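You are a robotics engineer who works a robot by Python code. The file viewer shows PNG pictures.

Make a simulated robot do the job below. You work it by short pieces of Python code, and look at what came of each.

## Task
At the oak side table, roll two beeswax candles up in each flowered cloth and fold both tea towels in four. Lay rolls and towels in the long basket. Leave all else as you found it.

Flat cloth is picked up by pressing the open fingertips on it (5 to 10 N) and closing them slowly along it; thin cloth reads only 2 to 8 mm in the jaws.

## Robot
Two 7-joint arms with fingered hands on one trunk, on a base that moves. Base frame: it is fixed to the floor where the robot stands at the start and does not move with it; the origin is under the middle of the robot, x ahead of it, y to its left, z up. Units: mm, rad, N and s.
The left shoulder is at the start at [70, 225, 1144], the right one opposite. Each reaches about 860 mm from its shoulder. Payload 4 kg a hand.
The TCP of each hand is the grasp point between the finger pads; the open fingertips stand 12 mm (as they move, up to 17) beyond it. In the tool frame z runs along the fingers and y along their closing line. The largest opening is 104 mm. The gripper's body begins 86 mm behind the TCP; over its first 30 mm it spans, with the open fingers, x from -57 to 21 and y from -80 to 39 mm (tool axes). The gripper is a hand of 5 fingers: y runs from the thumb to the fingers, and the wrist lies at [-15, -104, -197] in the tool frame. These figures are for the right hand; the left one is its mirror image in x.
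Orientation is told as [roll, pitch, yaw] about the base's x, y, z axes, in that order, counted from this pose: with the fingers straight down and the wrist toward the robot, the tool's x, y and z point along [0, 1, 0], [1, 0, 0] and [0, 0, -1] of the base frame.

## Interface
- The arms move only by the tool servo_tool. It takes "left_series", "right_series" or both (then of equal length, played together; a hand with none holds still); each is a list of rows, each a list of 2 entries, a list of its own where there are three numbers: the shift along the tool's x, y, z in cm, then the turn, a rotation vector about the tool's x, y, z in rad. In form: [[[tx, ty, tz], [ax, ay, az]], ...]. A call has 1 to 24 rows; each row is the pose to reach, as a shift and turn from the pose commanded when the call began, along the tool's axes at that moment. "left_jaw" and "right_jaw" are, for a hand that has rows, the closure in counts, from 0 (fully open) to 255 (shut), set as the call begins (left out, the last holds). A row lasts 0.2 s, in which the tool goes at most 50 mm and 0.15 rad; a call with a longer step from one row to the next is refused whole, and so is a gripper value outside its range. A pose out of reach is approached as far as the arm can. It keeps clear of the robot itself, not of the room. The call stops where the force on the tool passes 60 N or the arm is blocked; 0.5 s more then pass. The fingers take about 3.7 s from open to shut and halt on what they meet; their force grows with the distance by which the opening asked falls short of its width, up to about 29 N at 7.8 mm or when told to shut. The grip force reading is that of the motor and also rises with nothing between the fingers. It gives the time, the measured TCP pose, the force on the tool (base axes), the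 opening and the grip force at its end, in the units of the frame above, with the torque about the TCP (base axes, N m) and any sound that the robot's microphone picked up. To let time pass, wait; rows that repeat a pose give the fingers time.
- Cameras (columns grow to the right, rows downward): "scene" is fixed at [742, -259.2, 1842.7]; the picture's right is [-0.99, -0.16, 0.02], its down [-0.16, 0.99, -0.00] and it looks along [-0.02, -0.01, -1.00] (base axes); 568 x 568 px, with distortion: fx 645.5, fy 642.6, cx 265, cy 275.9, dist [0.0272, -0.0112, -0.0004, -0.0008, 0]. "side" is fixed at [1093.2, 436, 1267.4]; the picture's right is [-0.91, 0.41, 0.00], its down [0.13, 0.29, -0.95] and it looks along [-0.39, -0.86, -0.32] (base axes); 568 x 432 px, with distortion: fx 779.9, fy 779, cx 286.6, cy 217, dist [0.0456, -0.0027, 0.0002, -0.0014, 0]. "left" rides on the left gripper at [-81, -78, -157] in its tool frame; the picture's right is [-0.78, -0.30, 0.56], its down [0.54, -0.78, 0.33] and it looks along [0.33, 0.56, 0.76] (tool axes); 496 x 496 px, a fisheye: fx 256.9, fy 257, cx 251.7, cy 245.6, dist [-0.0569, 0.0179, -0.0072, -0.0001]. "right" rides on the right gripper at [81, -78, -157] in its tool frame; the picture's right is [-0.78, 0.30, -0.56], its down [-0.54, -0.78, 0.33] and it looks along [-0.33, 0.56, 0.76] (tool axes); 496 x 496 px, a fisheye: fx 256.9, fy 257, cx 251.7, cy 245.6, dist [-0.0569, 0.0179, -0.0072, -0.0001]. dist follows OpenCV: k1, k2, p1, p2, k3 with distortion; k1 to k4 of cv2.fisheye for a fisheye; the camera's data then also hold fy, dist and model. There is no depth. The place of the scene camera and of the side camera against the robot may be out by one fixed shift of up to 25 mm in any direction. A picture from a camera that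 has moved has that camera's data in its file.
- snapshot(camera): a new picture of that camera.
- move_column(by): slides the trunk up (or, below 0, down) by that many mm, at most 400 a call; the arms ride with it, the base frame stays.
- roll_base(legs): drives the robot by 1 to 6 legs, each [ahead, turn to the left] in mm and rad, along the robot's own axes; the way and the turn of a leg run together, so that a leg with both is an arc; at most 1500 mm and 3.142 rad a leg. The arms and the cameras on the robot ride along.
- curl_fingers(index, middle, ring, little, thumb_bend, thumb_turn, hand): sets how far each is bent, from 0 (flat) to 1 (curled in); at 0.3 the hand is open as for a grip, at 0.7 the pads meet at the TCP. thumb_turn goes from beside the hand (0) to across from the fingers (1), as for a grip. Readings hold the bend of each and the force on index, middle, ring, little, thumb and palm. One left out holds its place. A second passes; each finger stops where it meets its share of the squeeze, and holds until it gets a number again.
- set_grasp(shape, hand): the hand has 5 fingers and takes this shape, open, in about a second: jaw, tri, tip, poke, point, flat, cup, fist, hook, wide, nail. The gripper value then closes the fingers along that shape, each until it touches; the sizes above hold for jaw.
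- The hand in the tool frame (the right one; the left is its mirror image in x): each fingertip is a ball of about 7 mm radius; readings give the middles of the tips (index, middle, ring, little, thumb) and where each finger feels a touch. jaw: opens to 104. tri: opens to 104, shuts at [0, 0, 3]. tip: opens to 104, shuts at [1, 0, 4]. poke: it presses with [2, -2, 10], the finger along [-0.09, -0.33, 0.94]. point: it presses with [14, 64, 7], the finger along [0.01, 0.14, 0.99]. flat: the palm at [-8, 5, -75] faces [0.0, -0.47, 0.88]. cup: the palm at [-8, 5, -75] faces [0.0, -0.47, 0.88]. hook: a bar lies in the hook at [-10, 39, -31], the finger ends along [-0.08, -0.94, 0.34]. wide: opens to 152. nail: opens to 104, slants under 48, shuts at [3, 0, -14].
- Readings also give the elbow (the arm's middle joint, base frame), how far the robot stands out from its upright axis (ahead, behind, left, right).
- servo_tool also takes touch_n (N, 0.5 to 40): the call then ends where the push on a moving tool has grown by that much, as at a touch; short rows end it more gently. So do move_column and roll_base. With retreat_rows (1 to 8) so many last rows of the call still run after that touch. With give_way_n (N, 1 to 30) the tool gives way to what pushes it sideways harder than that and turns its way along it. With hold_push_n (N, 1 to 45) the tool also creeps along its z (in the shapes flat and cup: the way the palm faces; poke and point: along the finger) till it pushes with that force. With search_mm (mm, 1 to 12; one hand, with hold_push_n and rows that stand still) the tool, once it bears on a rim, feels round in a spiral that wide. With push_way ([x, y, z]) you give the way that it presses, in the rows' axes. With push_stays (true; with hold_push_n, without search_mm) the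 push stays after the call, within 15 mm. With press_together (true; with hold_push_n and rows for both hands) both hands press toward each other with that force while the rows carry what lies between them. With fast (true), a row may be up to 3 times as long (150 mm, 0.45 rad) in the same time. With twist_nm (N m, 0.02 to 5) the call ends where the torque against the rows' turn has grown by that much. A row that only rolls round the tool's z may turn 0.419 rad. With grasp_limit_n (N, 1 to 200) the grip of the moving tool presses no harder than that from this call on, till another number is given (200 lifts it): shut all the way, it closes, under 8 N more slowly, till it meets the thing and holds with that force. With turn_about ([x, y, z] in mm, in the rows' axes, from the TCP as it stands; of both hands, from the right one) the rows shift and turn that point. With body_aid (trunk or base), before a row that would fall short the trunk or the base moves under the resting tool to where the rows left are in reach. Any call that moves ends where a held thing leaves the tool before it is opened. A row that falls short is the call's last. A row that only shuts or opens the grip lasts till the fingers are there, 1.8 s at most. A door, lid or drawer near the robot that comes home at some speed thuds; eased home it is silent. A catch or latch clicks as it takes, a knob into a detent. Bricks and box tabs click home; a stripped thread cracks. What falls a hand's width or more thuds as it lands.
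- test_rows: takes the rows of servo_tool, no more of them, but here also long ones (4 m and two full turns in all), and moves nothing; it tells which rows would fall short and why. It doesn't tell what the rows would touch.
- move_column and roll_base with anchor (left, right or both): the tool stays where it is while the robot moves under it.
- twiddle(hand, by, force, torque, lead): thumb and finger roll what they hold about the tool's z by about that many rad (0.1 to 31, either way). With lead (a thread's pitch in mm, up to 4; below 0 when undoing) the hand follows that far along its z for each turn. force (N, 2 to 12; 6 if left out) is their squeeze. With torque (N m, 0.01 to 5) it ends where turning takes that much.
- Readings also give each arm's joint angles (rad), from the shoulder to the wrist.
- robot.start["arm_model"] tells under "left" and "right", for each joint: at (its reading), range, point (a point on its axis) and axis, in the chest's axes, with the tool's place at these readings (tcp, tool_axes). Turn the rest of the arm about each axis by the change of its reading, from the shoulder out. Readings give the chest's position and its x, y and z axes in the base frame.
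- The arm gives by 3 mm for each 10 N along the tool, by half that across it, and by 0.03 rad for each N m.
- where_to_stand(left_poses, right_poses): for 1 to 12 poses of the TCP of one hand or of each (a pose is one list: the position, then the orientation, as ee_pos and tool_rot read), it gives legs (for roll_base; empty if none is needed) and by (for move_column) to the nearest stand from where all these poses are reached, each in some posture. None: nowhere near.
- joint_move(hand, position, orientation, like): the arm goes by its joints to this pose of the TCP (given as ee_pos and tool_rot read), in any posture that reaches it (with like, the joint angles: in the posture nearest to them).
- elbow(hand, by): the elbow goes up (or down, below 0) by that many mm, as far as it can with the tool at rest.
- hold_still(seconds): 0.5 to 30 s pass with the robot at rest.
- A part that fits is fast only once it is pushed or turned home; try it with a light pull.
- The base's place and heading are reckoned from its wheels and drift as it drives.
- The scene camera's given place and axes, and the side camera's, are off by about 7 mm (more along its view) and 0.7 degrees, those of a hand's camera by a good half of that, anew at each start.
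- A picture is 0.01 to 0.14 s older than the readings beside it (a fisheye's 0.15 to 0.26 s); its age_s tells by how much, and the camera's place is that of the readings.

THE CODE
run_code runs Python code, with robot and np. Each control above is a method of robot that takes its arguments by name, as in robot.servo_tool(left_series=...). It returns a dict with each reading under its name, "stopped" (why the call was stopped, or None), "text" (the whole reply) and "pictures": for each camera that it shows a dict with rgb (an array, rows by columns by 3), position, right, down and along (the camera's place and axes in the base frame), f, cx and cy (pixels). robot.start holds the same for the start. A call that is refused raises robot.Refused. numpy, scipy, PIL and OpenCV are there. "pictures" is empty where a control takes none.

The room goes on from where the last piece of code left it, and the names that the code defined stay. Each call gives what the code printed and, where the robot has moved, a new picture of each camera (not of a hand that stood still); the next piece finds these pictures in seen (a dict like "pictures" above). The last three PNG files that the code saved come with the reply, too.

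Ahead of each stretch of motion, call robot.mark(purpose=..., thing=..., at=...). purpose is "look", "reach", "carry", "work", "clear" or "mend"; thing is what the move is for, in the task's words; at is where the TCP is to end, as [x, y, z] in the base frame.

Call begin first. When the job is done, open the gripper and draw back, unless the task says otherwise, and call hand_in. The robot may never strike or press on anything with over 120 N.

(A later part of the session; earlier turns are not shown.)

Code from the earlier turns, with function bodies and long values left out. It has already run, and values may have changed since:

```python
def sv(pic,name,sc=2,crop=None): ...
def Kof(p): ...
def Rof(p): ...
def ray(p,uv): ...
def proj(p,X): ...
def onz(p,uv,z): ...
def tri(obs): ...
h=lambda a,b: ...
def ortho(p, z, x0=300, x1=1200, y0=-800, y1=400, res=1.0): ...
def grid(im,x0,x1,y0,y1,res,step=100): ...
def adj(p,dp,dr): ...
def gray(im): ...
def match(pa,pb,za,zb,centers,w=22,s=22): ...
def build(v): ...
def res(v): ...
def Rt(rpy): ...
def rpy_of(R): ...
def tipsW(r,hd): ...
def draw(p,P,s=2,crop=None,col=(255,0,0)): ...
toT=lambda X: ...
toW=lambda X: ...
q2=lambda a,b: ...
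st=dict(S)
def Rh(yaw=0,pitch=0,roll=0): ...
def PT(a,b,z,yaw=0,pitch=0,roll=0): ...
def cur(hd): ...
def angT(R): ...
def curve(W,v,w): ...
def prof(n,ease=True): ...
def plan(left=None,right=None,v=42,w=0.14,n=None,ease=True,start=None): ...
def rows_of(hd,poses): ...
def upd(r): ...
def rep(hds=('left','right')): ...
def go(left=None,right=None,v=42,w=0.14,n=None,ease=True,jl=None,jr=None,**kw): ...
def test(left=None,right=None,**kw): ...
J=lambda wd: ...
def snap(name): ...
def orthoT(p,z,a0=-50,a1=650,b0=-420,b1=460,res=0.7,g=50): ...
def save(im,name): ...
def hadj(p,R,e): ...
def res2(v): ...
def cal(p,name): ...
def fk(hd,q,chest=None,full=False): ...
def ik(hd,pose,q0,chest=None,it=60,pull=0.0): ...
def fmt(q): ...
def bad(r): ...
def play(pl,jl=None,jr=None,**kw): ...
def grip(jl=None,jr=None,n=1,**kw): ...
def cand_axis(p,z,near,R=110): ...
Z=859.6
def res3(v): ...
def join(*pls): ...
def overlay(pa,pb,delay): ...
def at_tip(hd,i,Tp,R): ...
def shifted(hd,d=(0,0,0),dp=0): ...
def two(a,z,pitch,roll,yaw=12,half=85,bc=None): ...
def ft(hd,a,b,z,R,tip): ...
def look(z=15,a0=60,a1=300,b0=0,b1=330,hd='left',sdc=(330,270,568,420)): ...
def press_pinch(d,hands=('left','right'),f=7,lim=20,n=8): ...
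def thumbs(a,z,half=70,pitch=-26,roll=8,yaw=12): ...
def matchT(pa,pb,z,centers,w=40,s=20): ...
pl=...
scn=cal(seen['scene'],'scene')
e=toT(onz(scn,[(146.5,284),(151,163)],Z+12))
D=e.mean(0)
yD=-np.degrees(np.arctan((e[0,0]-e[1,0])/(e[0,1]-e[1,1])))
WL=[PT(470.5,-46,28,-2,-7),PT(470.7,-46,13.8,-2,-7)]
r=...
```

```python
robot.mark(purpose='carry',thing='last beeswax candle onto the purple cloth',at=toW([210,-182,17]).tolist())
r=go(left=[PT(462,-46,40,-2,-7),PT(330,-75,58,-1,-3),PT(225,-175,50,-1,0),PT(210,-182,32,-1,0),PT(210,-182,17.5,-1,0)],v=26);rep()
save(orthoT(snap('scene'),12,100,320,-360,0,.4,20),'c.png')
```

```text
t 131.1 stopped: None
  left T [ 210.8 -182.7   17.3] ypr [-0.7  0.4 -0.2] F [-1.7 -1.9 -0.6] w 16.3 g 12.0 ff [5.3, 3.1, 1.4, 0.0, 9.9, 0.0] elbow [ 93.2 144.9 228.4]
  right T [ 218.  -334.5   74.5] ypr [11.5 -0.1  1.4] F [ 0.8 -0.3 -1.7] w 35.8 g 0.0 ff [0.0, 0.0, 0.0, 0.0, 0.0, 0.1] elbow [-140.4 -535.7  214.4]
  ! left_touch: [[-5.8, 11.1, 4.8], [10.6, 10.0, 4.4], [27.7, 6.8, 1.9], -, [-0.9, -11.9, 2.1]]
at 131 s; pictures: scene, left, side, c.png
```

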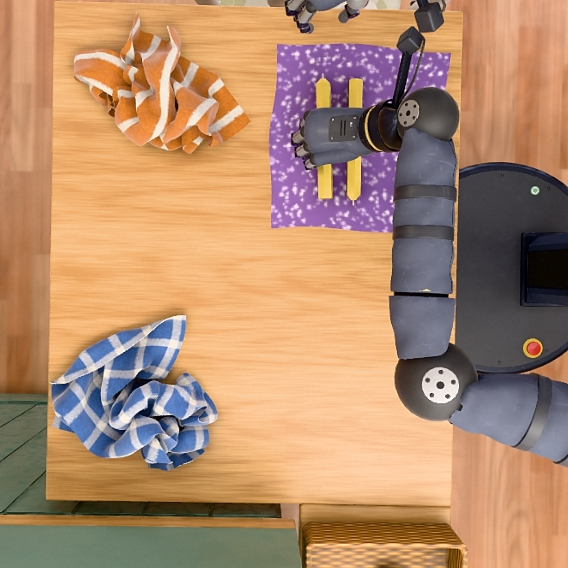

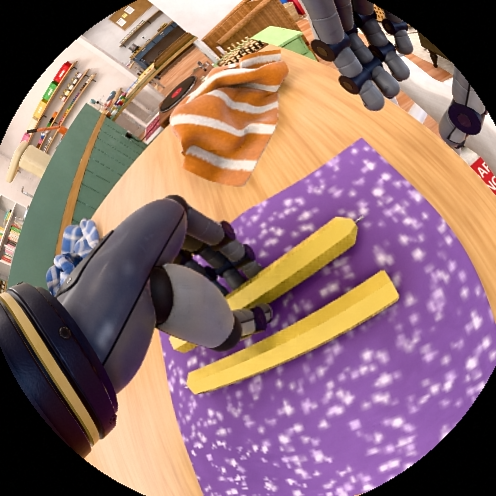

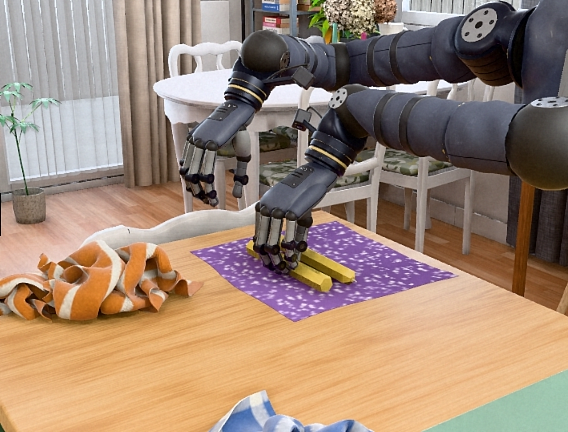

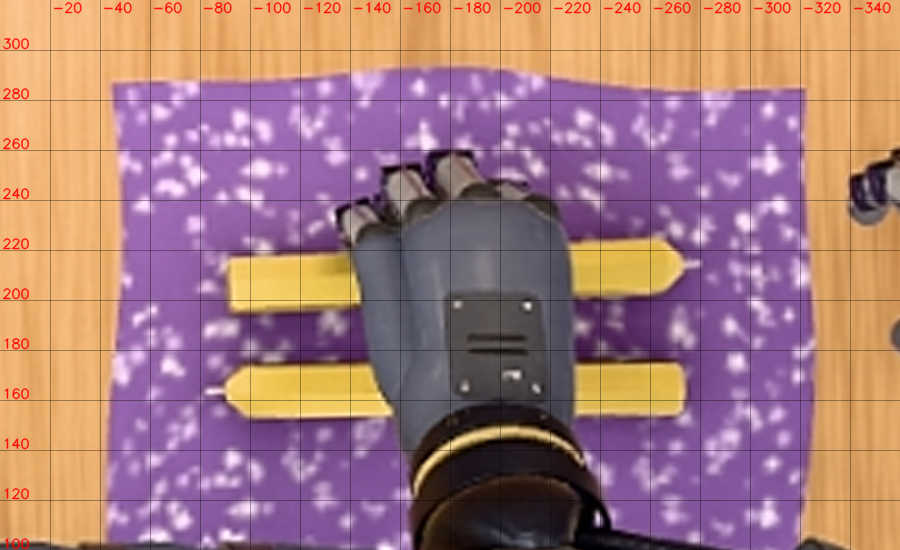

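```python
r=go(left=PT(210.5,-182,16,-2.8,0),n=2)
r=grip(jl=J(31));rep(['left'])
tp=toT(tipsW(st,'left'));print(tp.ravel());f=tp[1]
robot.mark(purpose='work',thing='draw the two beeswax candles together',at=toW([186,-186,25]).tolist())
W=[at_tip('left',1,[f[0],f[1]-2,13],Rh(-1,14)),at_tip('left',1,[f[0]-3,f[1]-3,13.5],Rh(0,27)),at_tip('left',1,[205,f[1]-3,13.5],Rh(0,28))]
r=go(left=W,v=7,w=.12);rep(['left']);print(toT(tipsW(st,'left')).ravel())
save(orthoT(snap('scene'),12,100,320,-360,0,.4,20),'c.png')
```

```text
t 133.0 stopped: None
  left T [ 210.2 -182.2   16.1] ypr [-2.8  0.1  0.3] F [-0.5 -1.9 -0.6] w 30.2 g 0.1 ff [0.0, 0.0, 0.1, 0.0, 0.1, 0.1] elbow [ 93.5 146.9 228.4]
[ 232.5 -189.6   11.9  233.2 -172.8   12.7  235.2 -155.7   15.4  237.6 -140.6   28.3  186.5 -182.    13.2]
t 135.2 stopped: None
  left T [ 187.1 -185.7   26.4] ypr [-0.3 27.5 -0.4] F [ 0.4 -1.2 -0.7] w 30.6 g 0.0 ff [0.2, 0.2, 0.0, 0.0, 0.0, 0.0] elbow [ 90.2 126.2 247.4]
[ 205.2 -192.1   12.4  205.5 -175.3   12.9  208.2 -158.2   13.4  215.1 -142.8   25.1  164.7 -186.6   34.8]
at 135 s; pictures: scene, left, side, c.png
```

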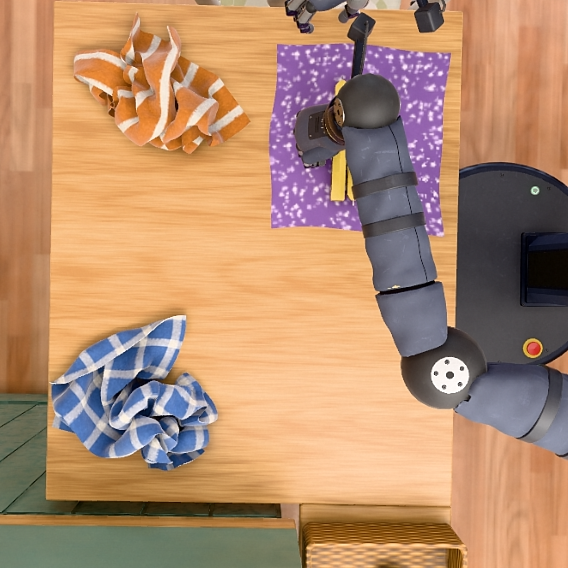

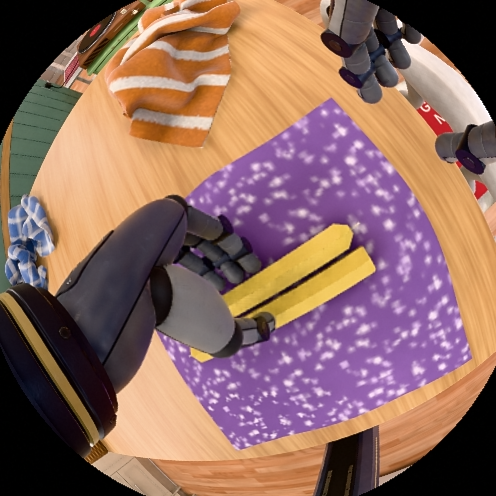

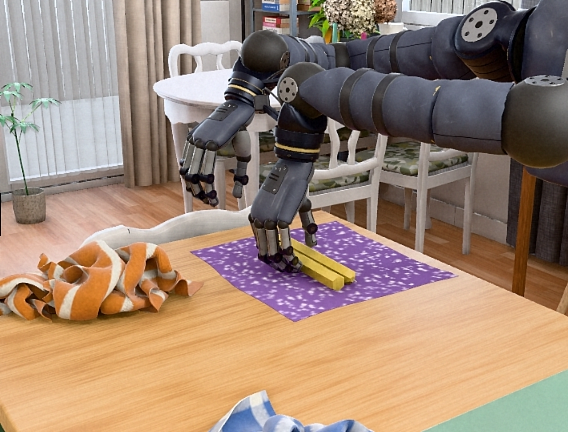

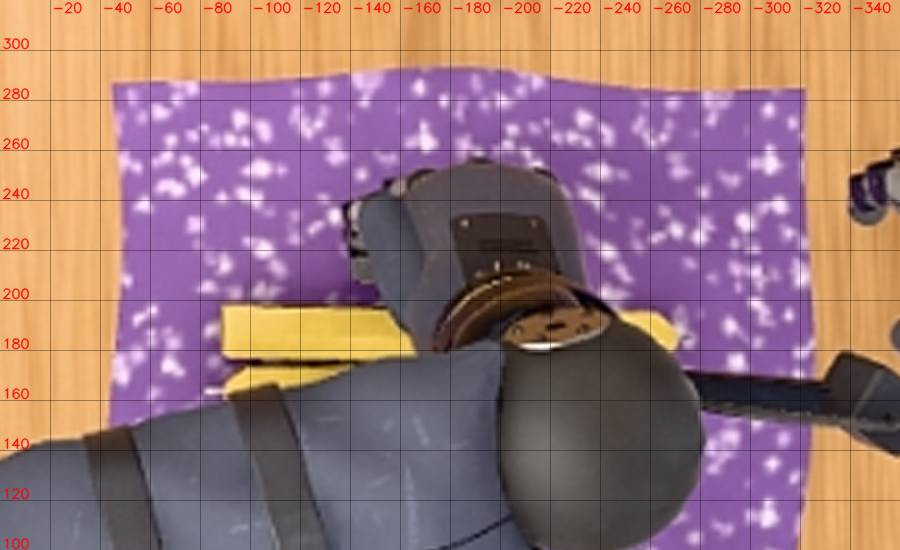

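```python
BC=-182
robot.mark(purpose='reach',thing='far edge of the purple flowered cloth',at=toW([252,BC,13]).tolist())
pl=overlay(plan(left=[PT(200,-180,42,-1,24),PT(238,-118,48,-9,6,-2),PT(254,BC+87,30,-12,-.5,-3),PT(254,BC+87,15,-12,-.5,-3)],v=20,w=.12),plan(right=[PT(240,-300,58,12,0,3),PT(251,BC-87,32,12,-.5,3),PT(251,BC-87,15,12,-.5,3)],v=20),3)
r=play(pl,jl=J(38),jr=J(37));rep()
for hd in ('left','right'): print(toT(tipsW(st,hd)).ravel())
if not bad(r):
    robot.mark(purpose='work',thing='fold the far edge of the purple cloth over the candles',at=toW([139,BC,34]).tolist())
    r=press_pinch({'left':(-14,1,0),'right':(-14,-1,0)},n=7)
    Wp=[two(234,30,-2,3,half=88),two(220,48,-8,3,half=88)]
    r=go(left=[x[0] for x in Wp],right=[x[1] for x in Wp],v=9,w=.08);rep()
```

```text
t 137.6 stopped: None
  left T [253.5 -95.4  14.9] ypr [-11.9  -0.2  -3. ] F [-0.1 -3.3 -0.6] w 36.1 g 0.1 ff [0.0, 0.0, 0.0, 0.0, 0.0, 0.0] elbow [105.8 255.3 247.4]
  right T [ 250.9 -268.6   14.7] ypr [12.  -0.4  2.8] F [0.3 1.5 0.1] w 37.0 g 0.0 ff [0.0, 0.0, 0.0, 0.0, 0.0, 0.0] elbow [ -90.8 -498.1  151.4]
[ 277.2 -106.6   11.5  282.4  -90.2   10.2  284.7  -73.4   12.8  290.3  -58.5   24.6  227.4  -90.2   10.8]
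[ 274.1 -257.6   11.1  278.  -274.2   10.3  281.9 -288.8   14.   287.8 -304.8   24.8  225.7 -274.6   12. ]
t 139.3 stopped: None
  left T [253.6 -95.9  12.9] ypr [-11.9  -0.6  -3.1] F [ 1.2 -2.3  7.3] w 37.3 g 0.0 ff [0.0, 0.0, 0.1, 0.0, 0.0, 0.0] elbow [105.6 254.3 245.4]
  right T [ 250.7 -268.    12.3] ypr [12.  -0.6  2.7] F [-0.8  0.   7.6] w 36.3 g 0.0 ff [0.1, 0.0, 0.0, 0.1, 0.0, 0.1] elbow [ -91.8 -497.9  150.4]
t 141.6 stopped: None
  left T [239.4 -95.5  13.4] ypr [-12.   -0.5  -3.3] F [-0.4 -3.3  8.9] w 0.0 g 19.6 ff [0.1, 0.0, 0.0, 0.0, 0.1, 0.0] elbow [105.1 257.5 243.4]
  right T [ 235.5 -268.2   12. ] ypr [12.1 -0.6  2.8] F [-0.1  0.4  6.8] w 0.0 g 20.1 ff [0.1, 0.1, 0.1, 0.0, 0.7, 0.0] elbow [-102.1 -505.4  155.4]
  ! right_touch: [-, -, -, -, [1.4, -12.2, 12.5]]
t 143.3 stopped: None
  left T [219.6 -95.1  42.6] ypr [-12.3  -7.8  -2.9] F [ 0.3 -5.7  0. ] w 0.0 g 20.4 ff [0.0, 0.1, 0.0, 0.0, 0.1, 0.0] elbow [104.6 266.7 254.4]
  right T [ 220.5 -270.4   43.1] ypr [12.  -7.8  3.2] F [-0.6  5.2 -1.1] w 0.0 g 19.8 ff [0.0, 0.0, 0.1, 0.0, 0.1, 0.0] elbow [-133.6 -524.6  180.4]
at 143 s; pictures: scene, right, left, side
```

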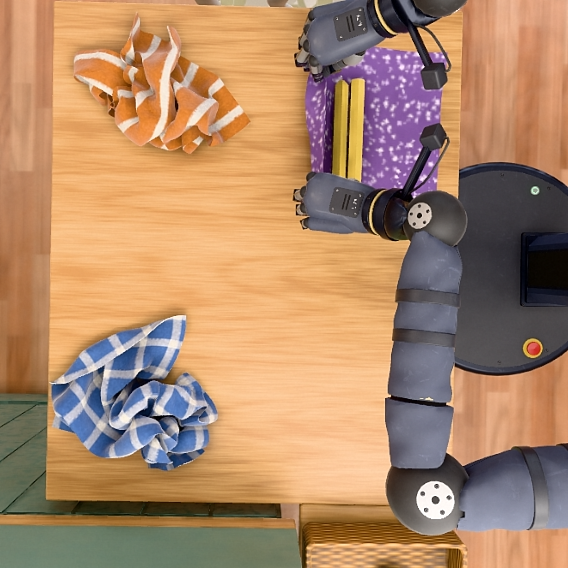

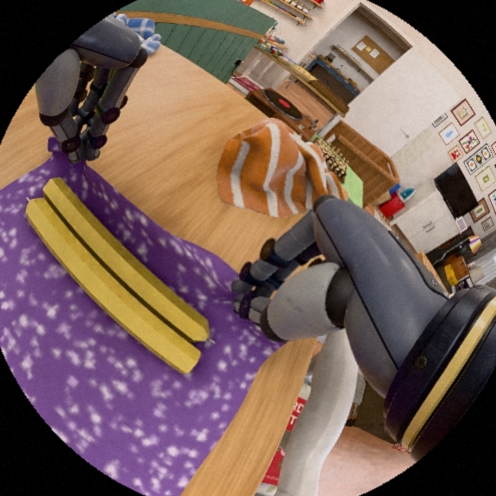

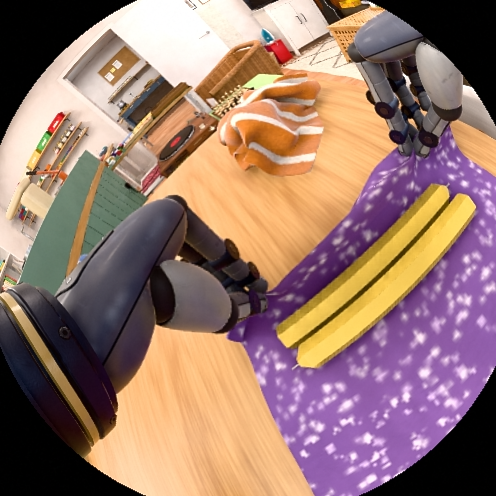

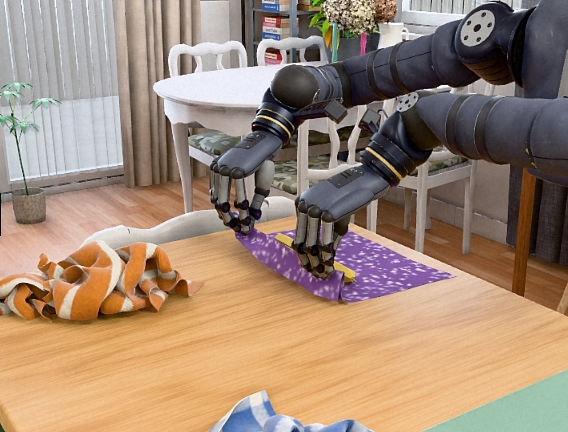

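```python
Wp=[two(196,57,-15,3,half=86),two(165,53,-23,3,half=86),two(139,35,-28,3,half=86)]
r=go(left=[x[0] for x in Wp],right=[x[1] for x in Wp],v=10,w=.08);rep()
look(22,20,260,-350,-20,sdc=(220,200,460,330))
sv(snap('right'),'a.png',4,(20,80,340,400))
```

```text
t 146.2 stopped: None
  left T [139.  -94.7  35.7] ypr [-11.6 -28.   -2.8] F [ 1.1 -2.8  3.2] w 0.0 g 20.4 ff [0.0, 0.0, 0.0, 0.0, 0.4, 0.0] elbow [104.4 234.3 231.4]
  right T [ 139.3 -268.5   36.1] ypr [ 12.  -28.    2.8] F [-1.2 -0.3  2.1] w 0.0 g 14.8 ff [0.0, 0.0, 0.1, 0.0, 1.3, 0.0] elbow [-200.3 -549.4  306.4]
  ! left_touch: [-, -, -, -, [3.0, -7.2, 11.2]]
  ! right_touch: [-, -, -, -, [0.4, -10.4, 11.2]]
at 146 s; pictures: scene, right, left, side, b.png, c.png, a.png
```

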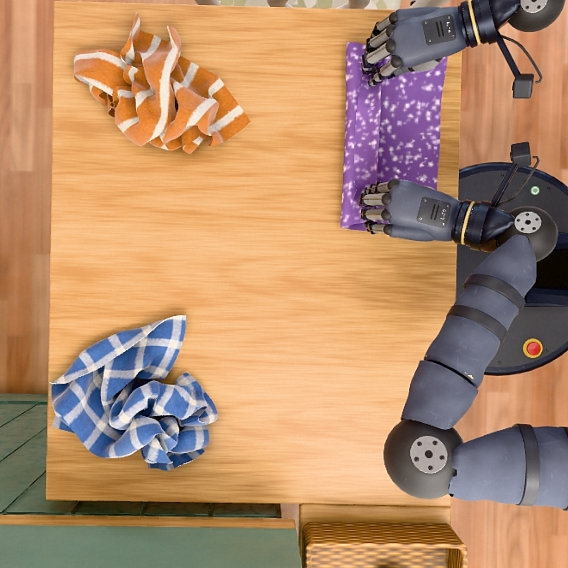

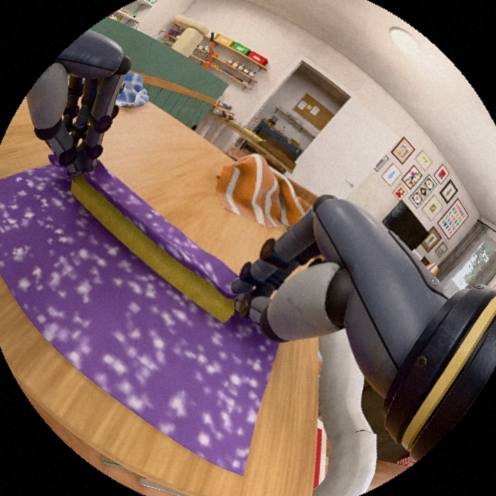

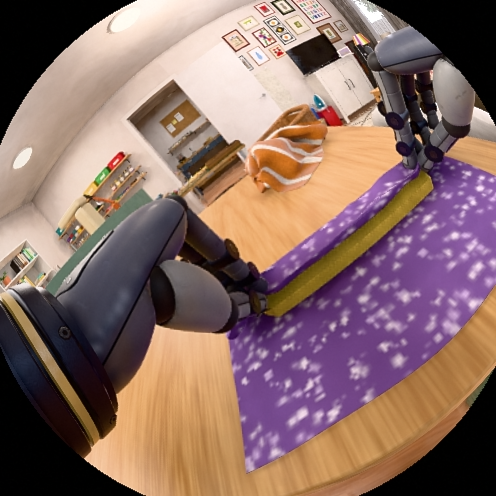

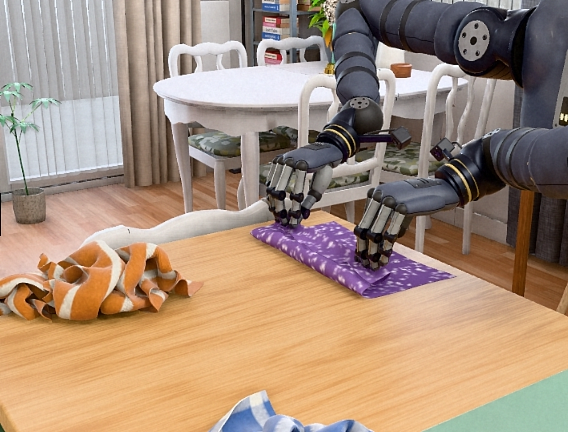

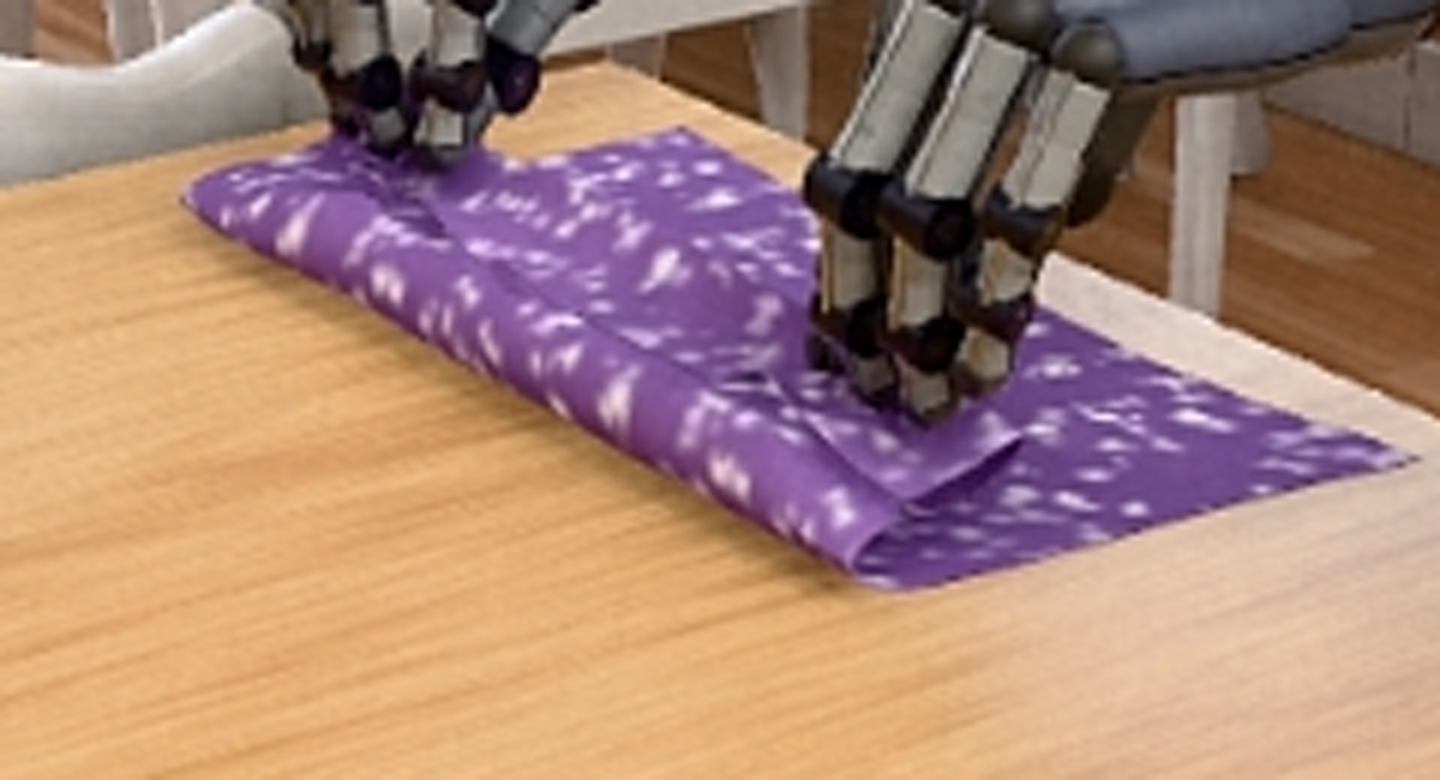

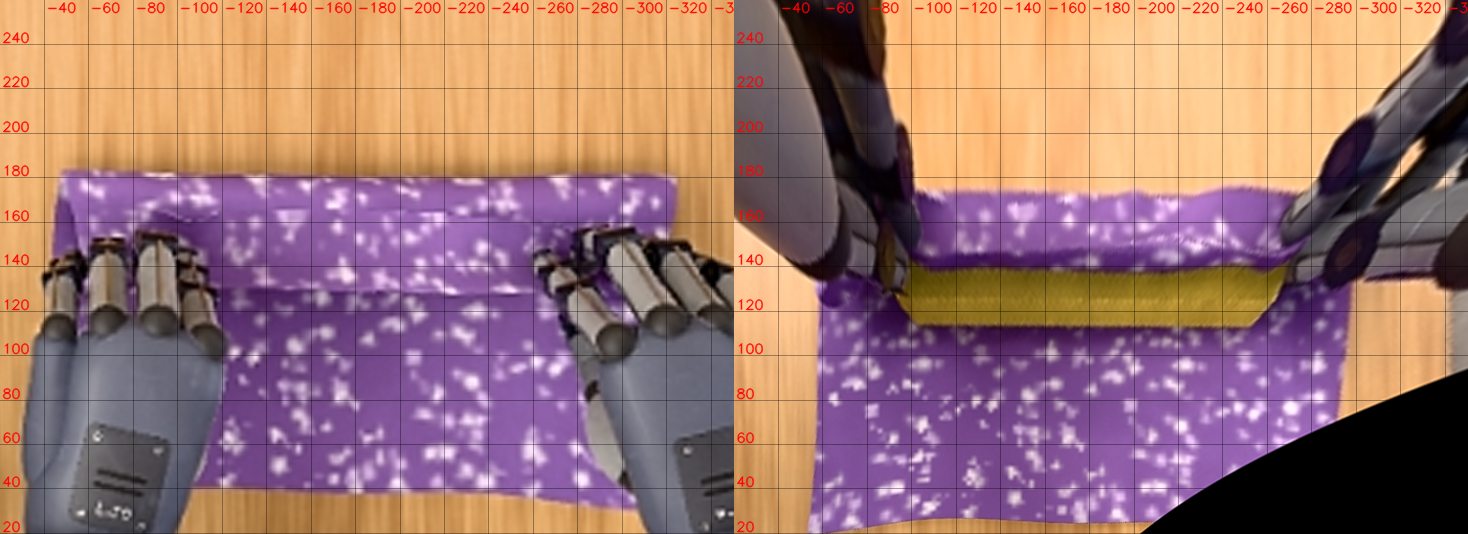

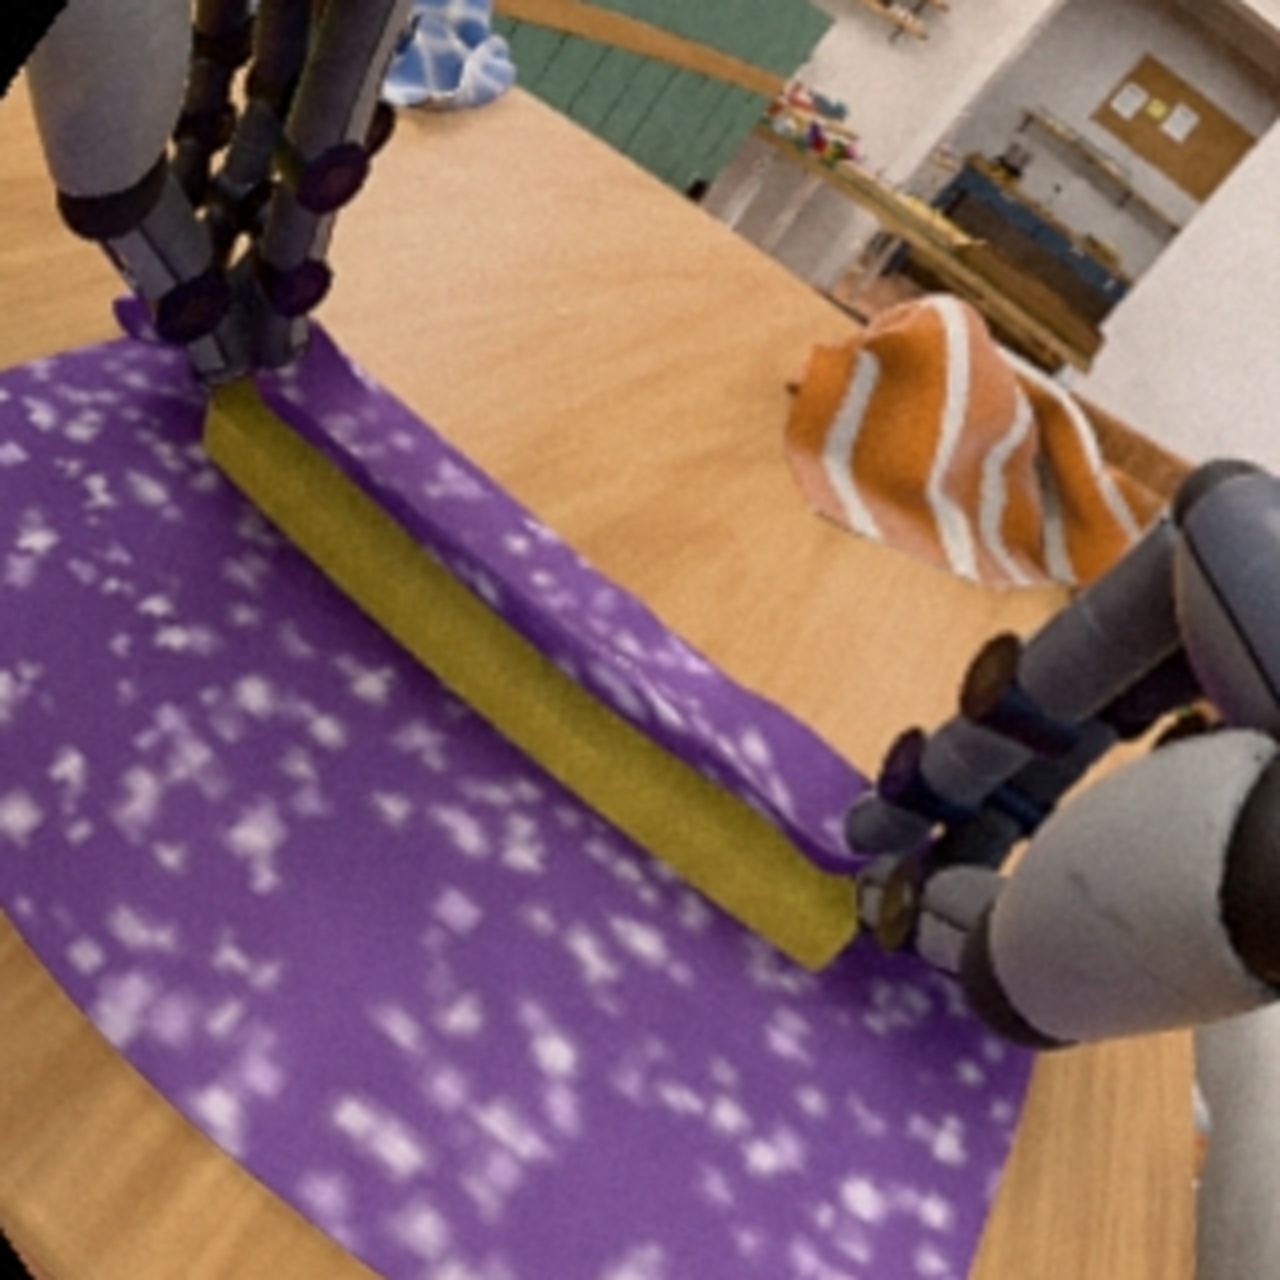

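```python
robot.mark(purpose='work',thing='brush open the hem of the purple flowered cloth',at=toW([105,BC,40]).tolist())
Wp=[two(138,42,-27,4,half=86),two(140,58,-26,5,half=84)]
pl=plan(left=[x[0] for x in Wp],right=[x[1] for x in Wp],v=7,w=.06)
pl={k:[cur(k)]*3+P for k,P in pl.items()}
r=play(pl,jl=J(28),jr=J(28));rep()
look(22,20,260,-350,-20,sdc=(220,200,460,330))
sv(snap('right'),'a.png',4,(20,80,340,400))
```

```text
t 148.9 stopped: None
  left T [140.7 -97.9  57.4] ypr [-11.9 -26.   -4.8] F [ 0.  -1.6 -1.4] w 29.0 g 0.0 ff [0.1, 0.1, 0.1, 0.0, 0.1, 0.1] elbow [105.2 245.3 240.4]
  right T [ 140.  -266.4   57.4] ypr [ 11.9 -26.1   5.1] F [-0.2  1.1 -1.4] w 30.1 g 0.1 ff [0.0, 0.0, 0.0, 0.1, 0.0, 0.0] elbow [-205.  -546.6  331.4]
at 149 s; pictures: scene, right, left, side, b.png, c.png, a.png
```

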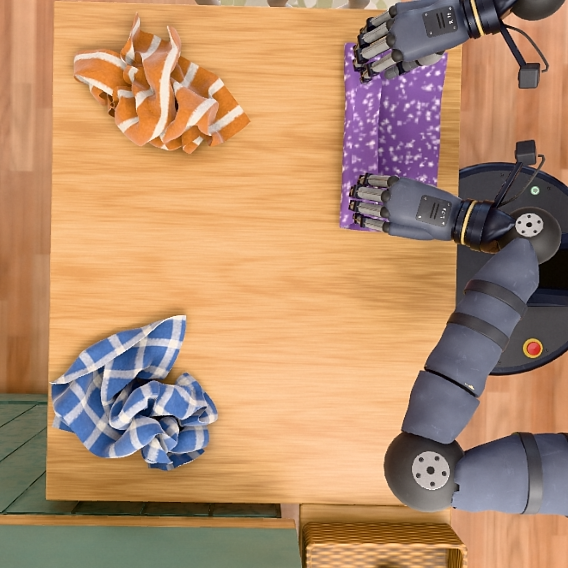

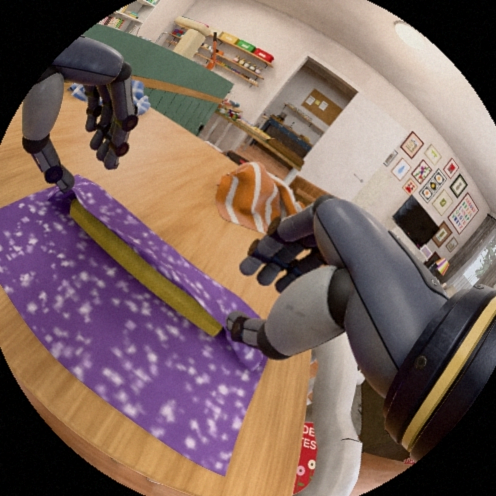

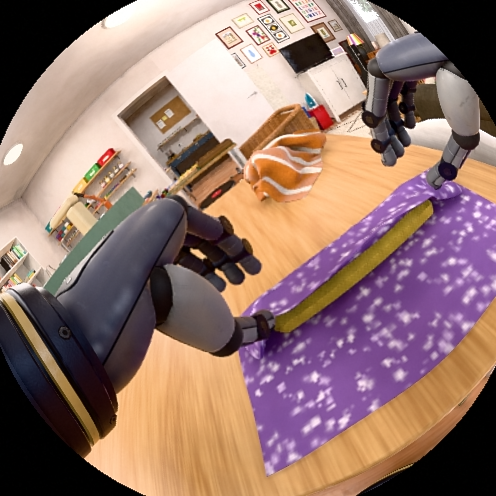

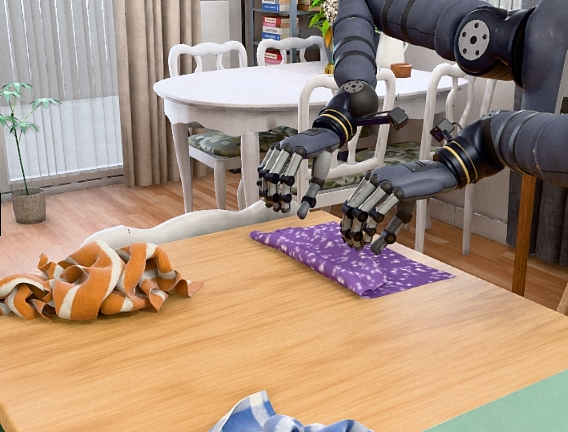

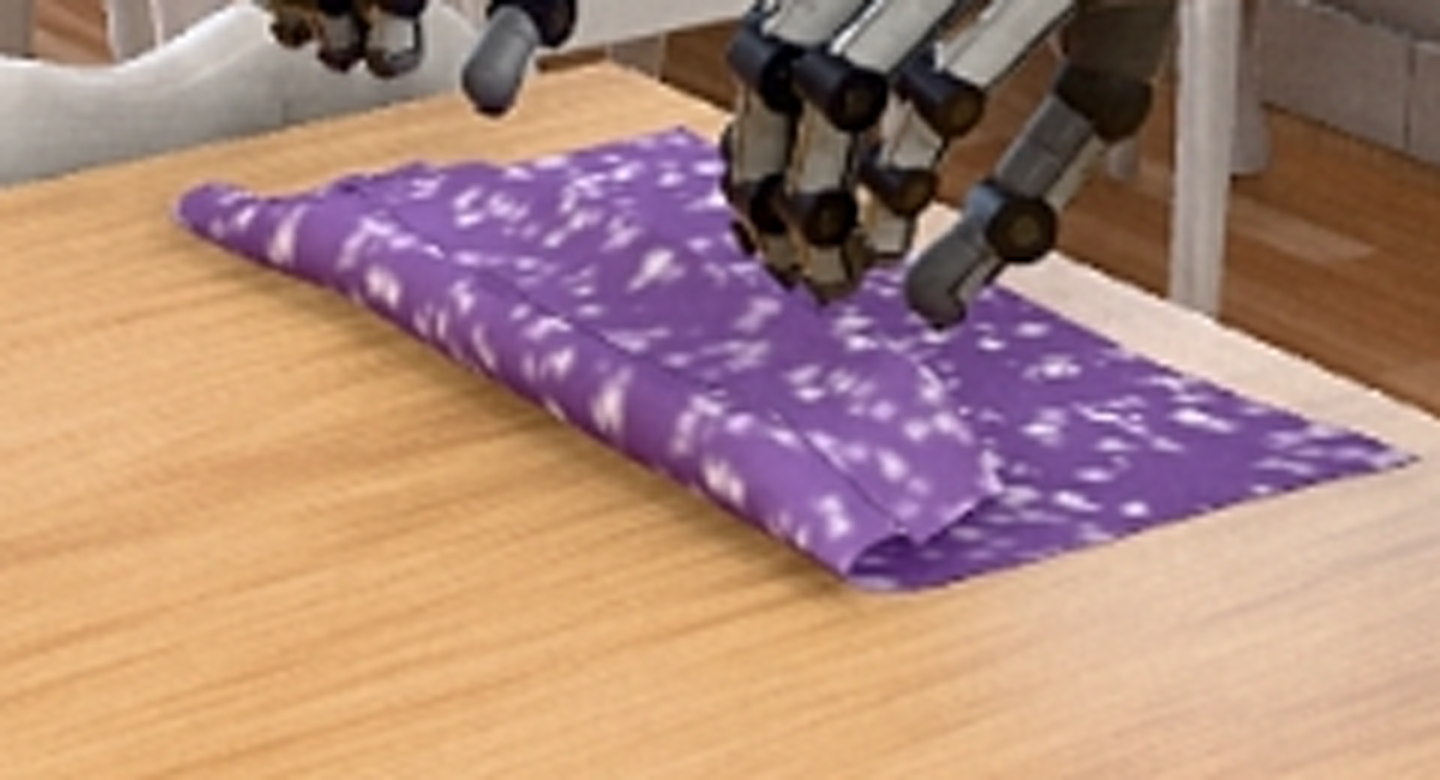

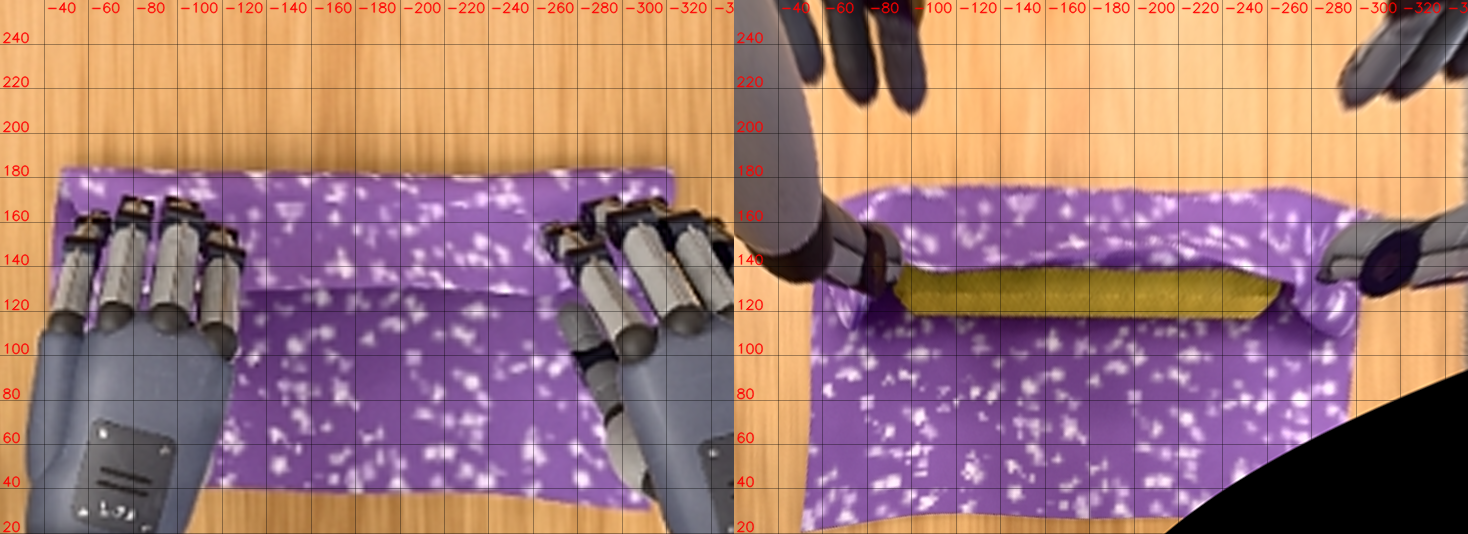

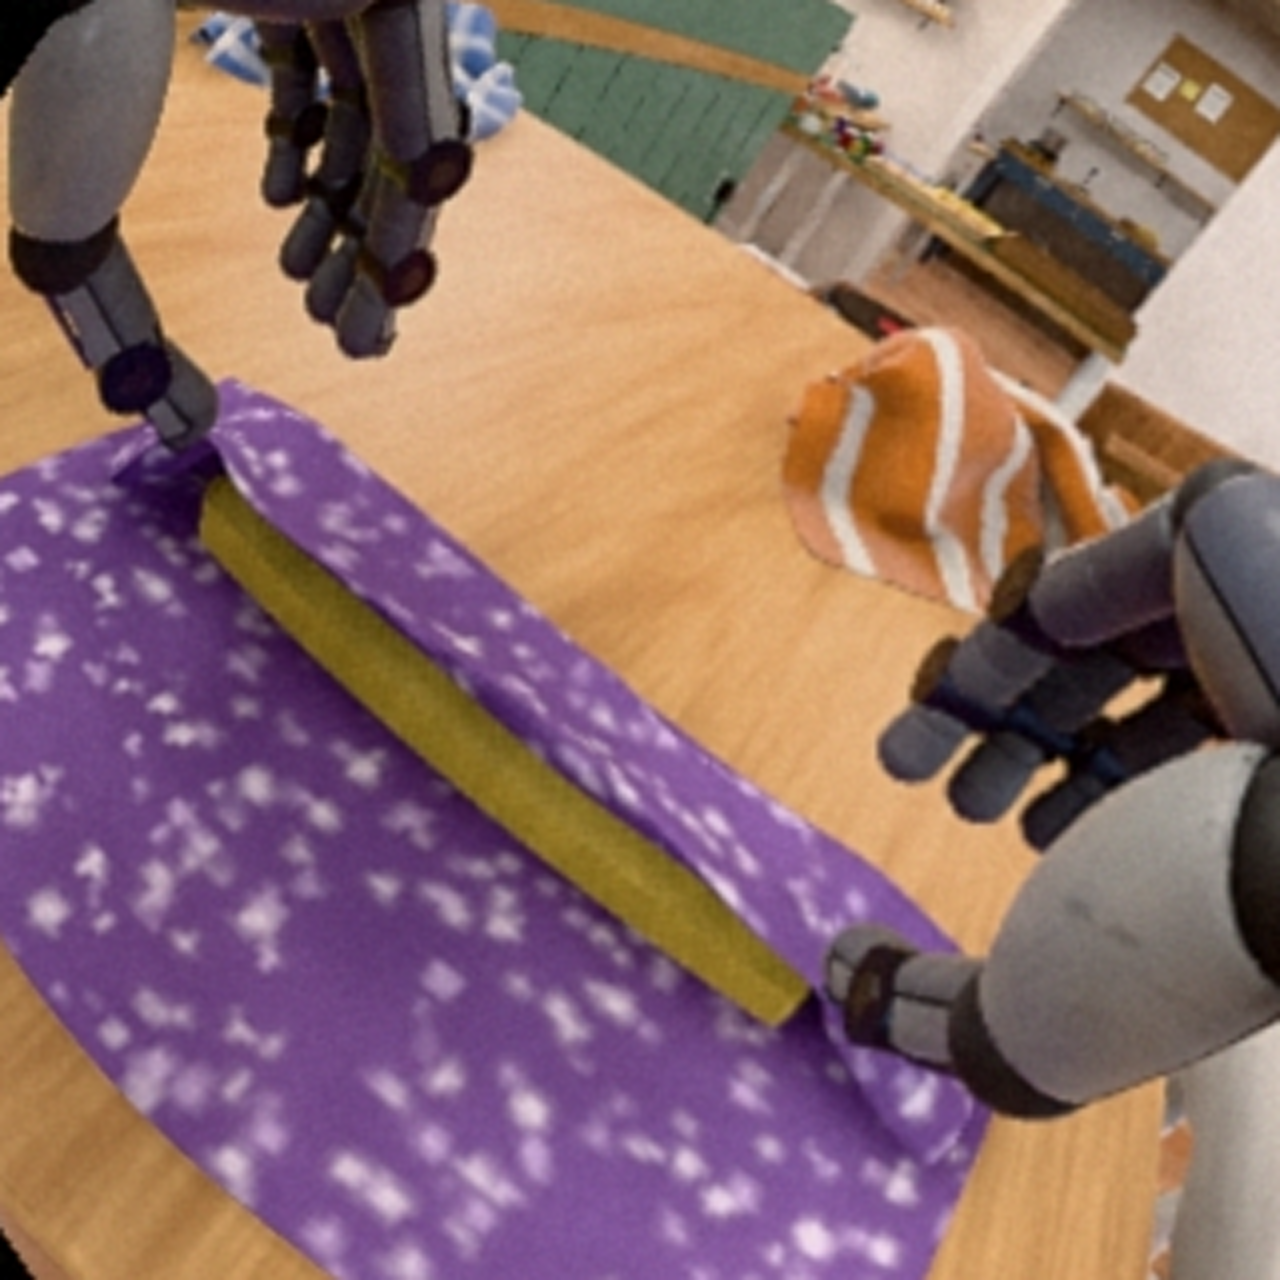

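```python
Wp=[thumbs(150,46,70,-25,7),thumbs(160,38,66),thumbs(155,31.5,66),thumbs(142,32,66),thumbs(129,27,66),thumbs(117,18,66,-28),thumbs(102,13.5,66,-30),thumbs(86,14,66,-30),thumbs(76,30,68,-28)]
r=go(left=[x[0] for x in Wp],right=[x[1] for x in Wp],v=9,w=.08);rep()
look(15,0,240,-350,-20,sdc=(220,200,460,330))
sv(snap('right'),'a.png',4,(20,80,340,400))
```

```text
t 152.2 stopped: None
  left T [ 113.8 -119.4   27.5] ypr [-12.3 -29.9  -7.9] F [ 1.  -1.4  0.8] w 29.0 g 0.1 ff [0.0, 0.1, 0.0, 0.0, 0.0, 0.0] elbow [100.9 218.6 211.4]
  right T [ 119.9 -245.    25.5] ypr [ 12.3 -30.    7.9] F [1.7 0.7 0.3] w 27.3 g 0.1 ff [0.0, 0.0, 0.0, 0.0, 0.0, 0.0] elbow [-193.3 -549.5  306.4]
  ! right hand out of reach, approached as far as the arm can: row 14 (row 14: joint 4 at its end (1 is at the shoulder); short by 6.0 mm and 0.0 rad)
at 152 s; pictures: scene, right, left, side, b.png, c.png, a.png
```

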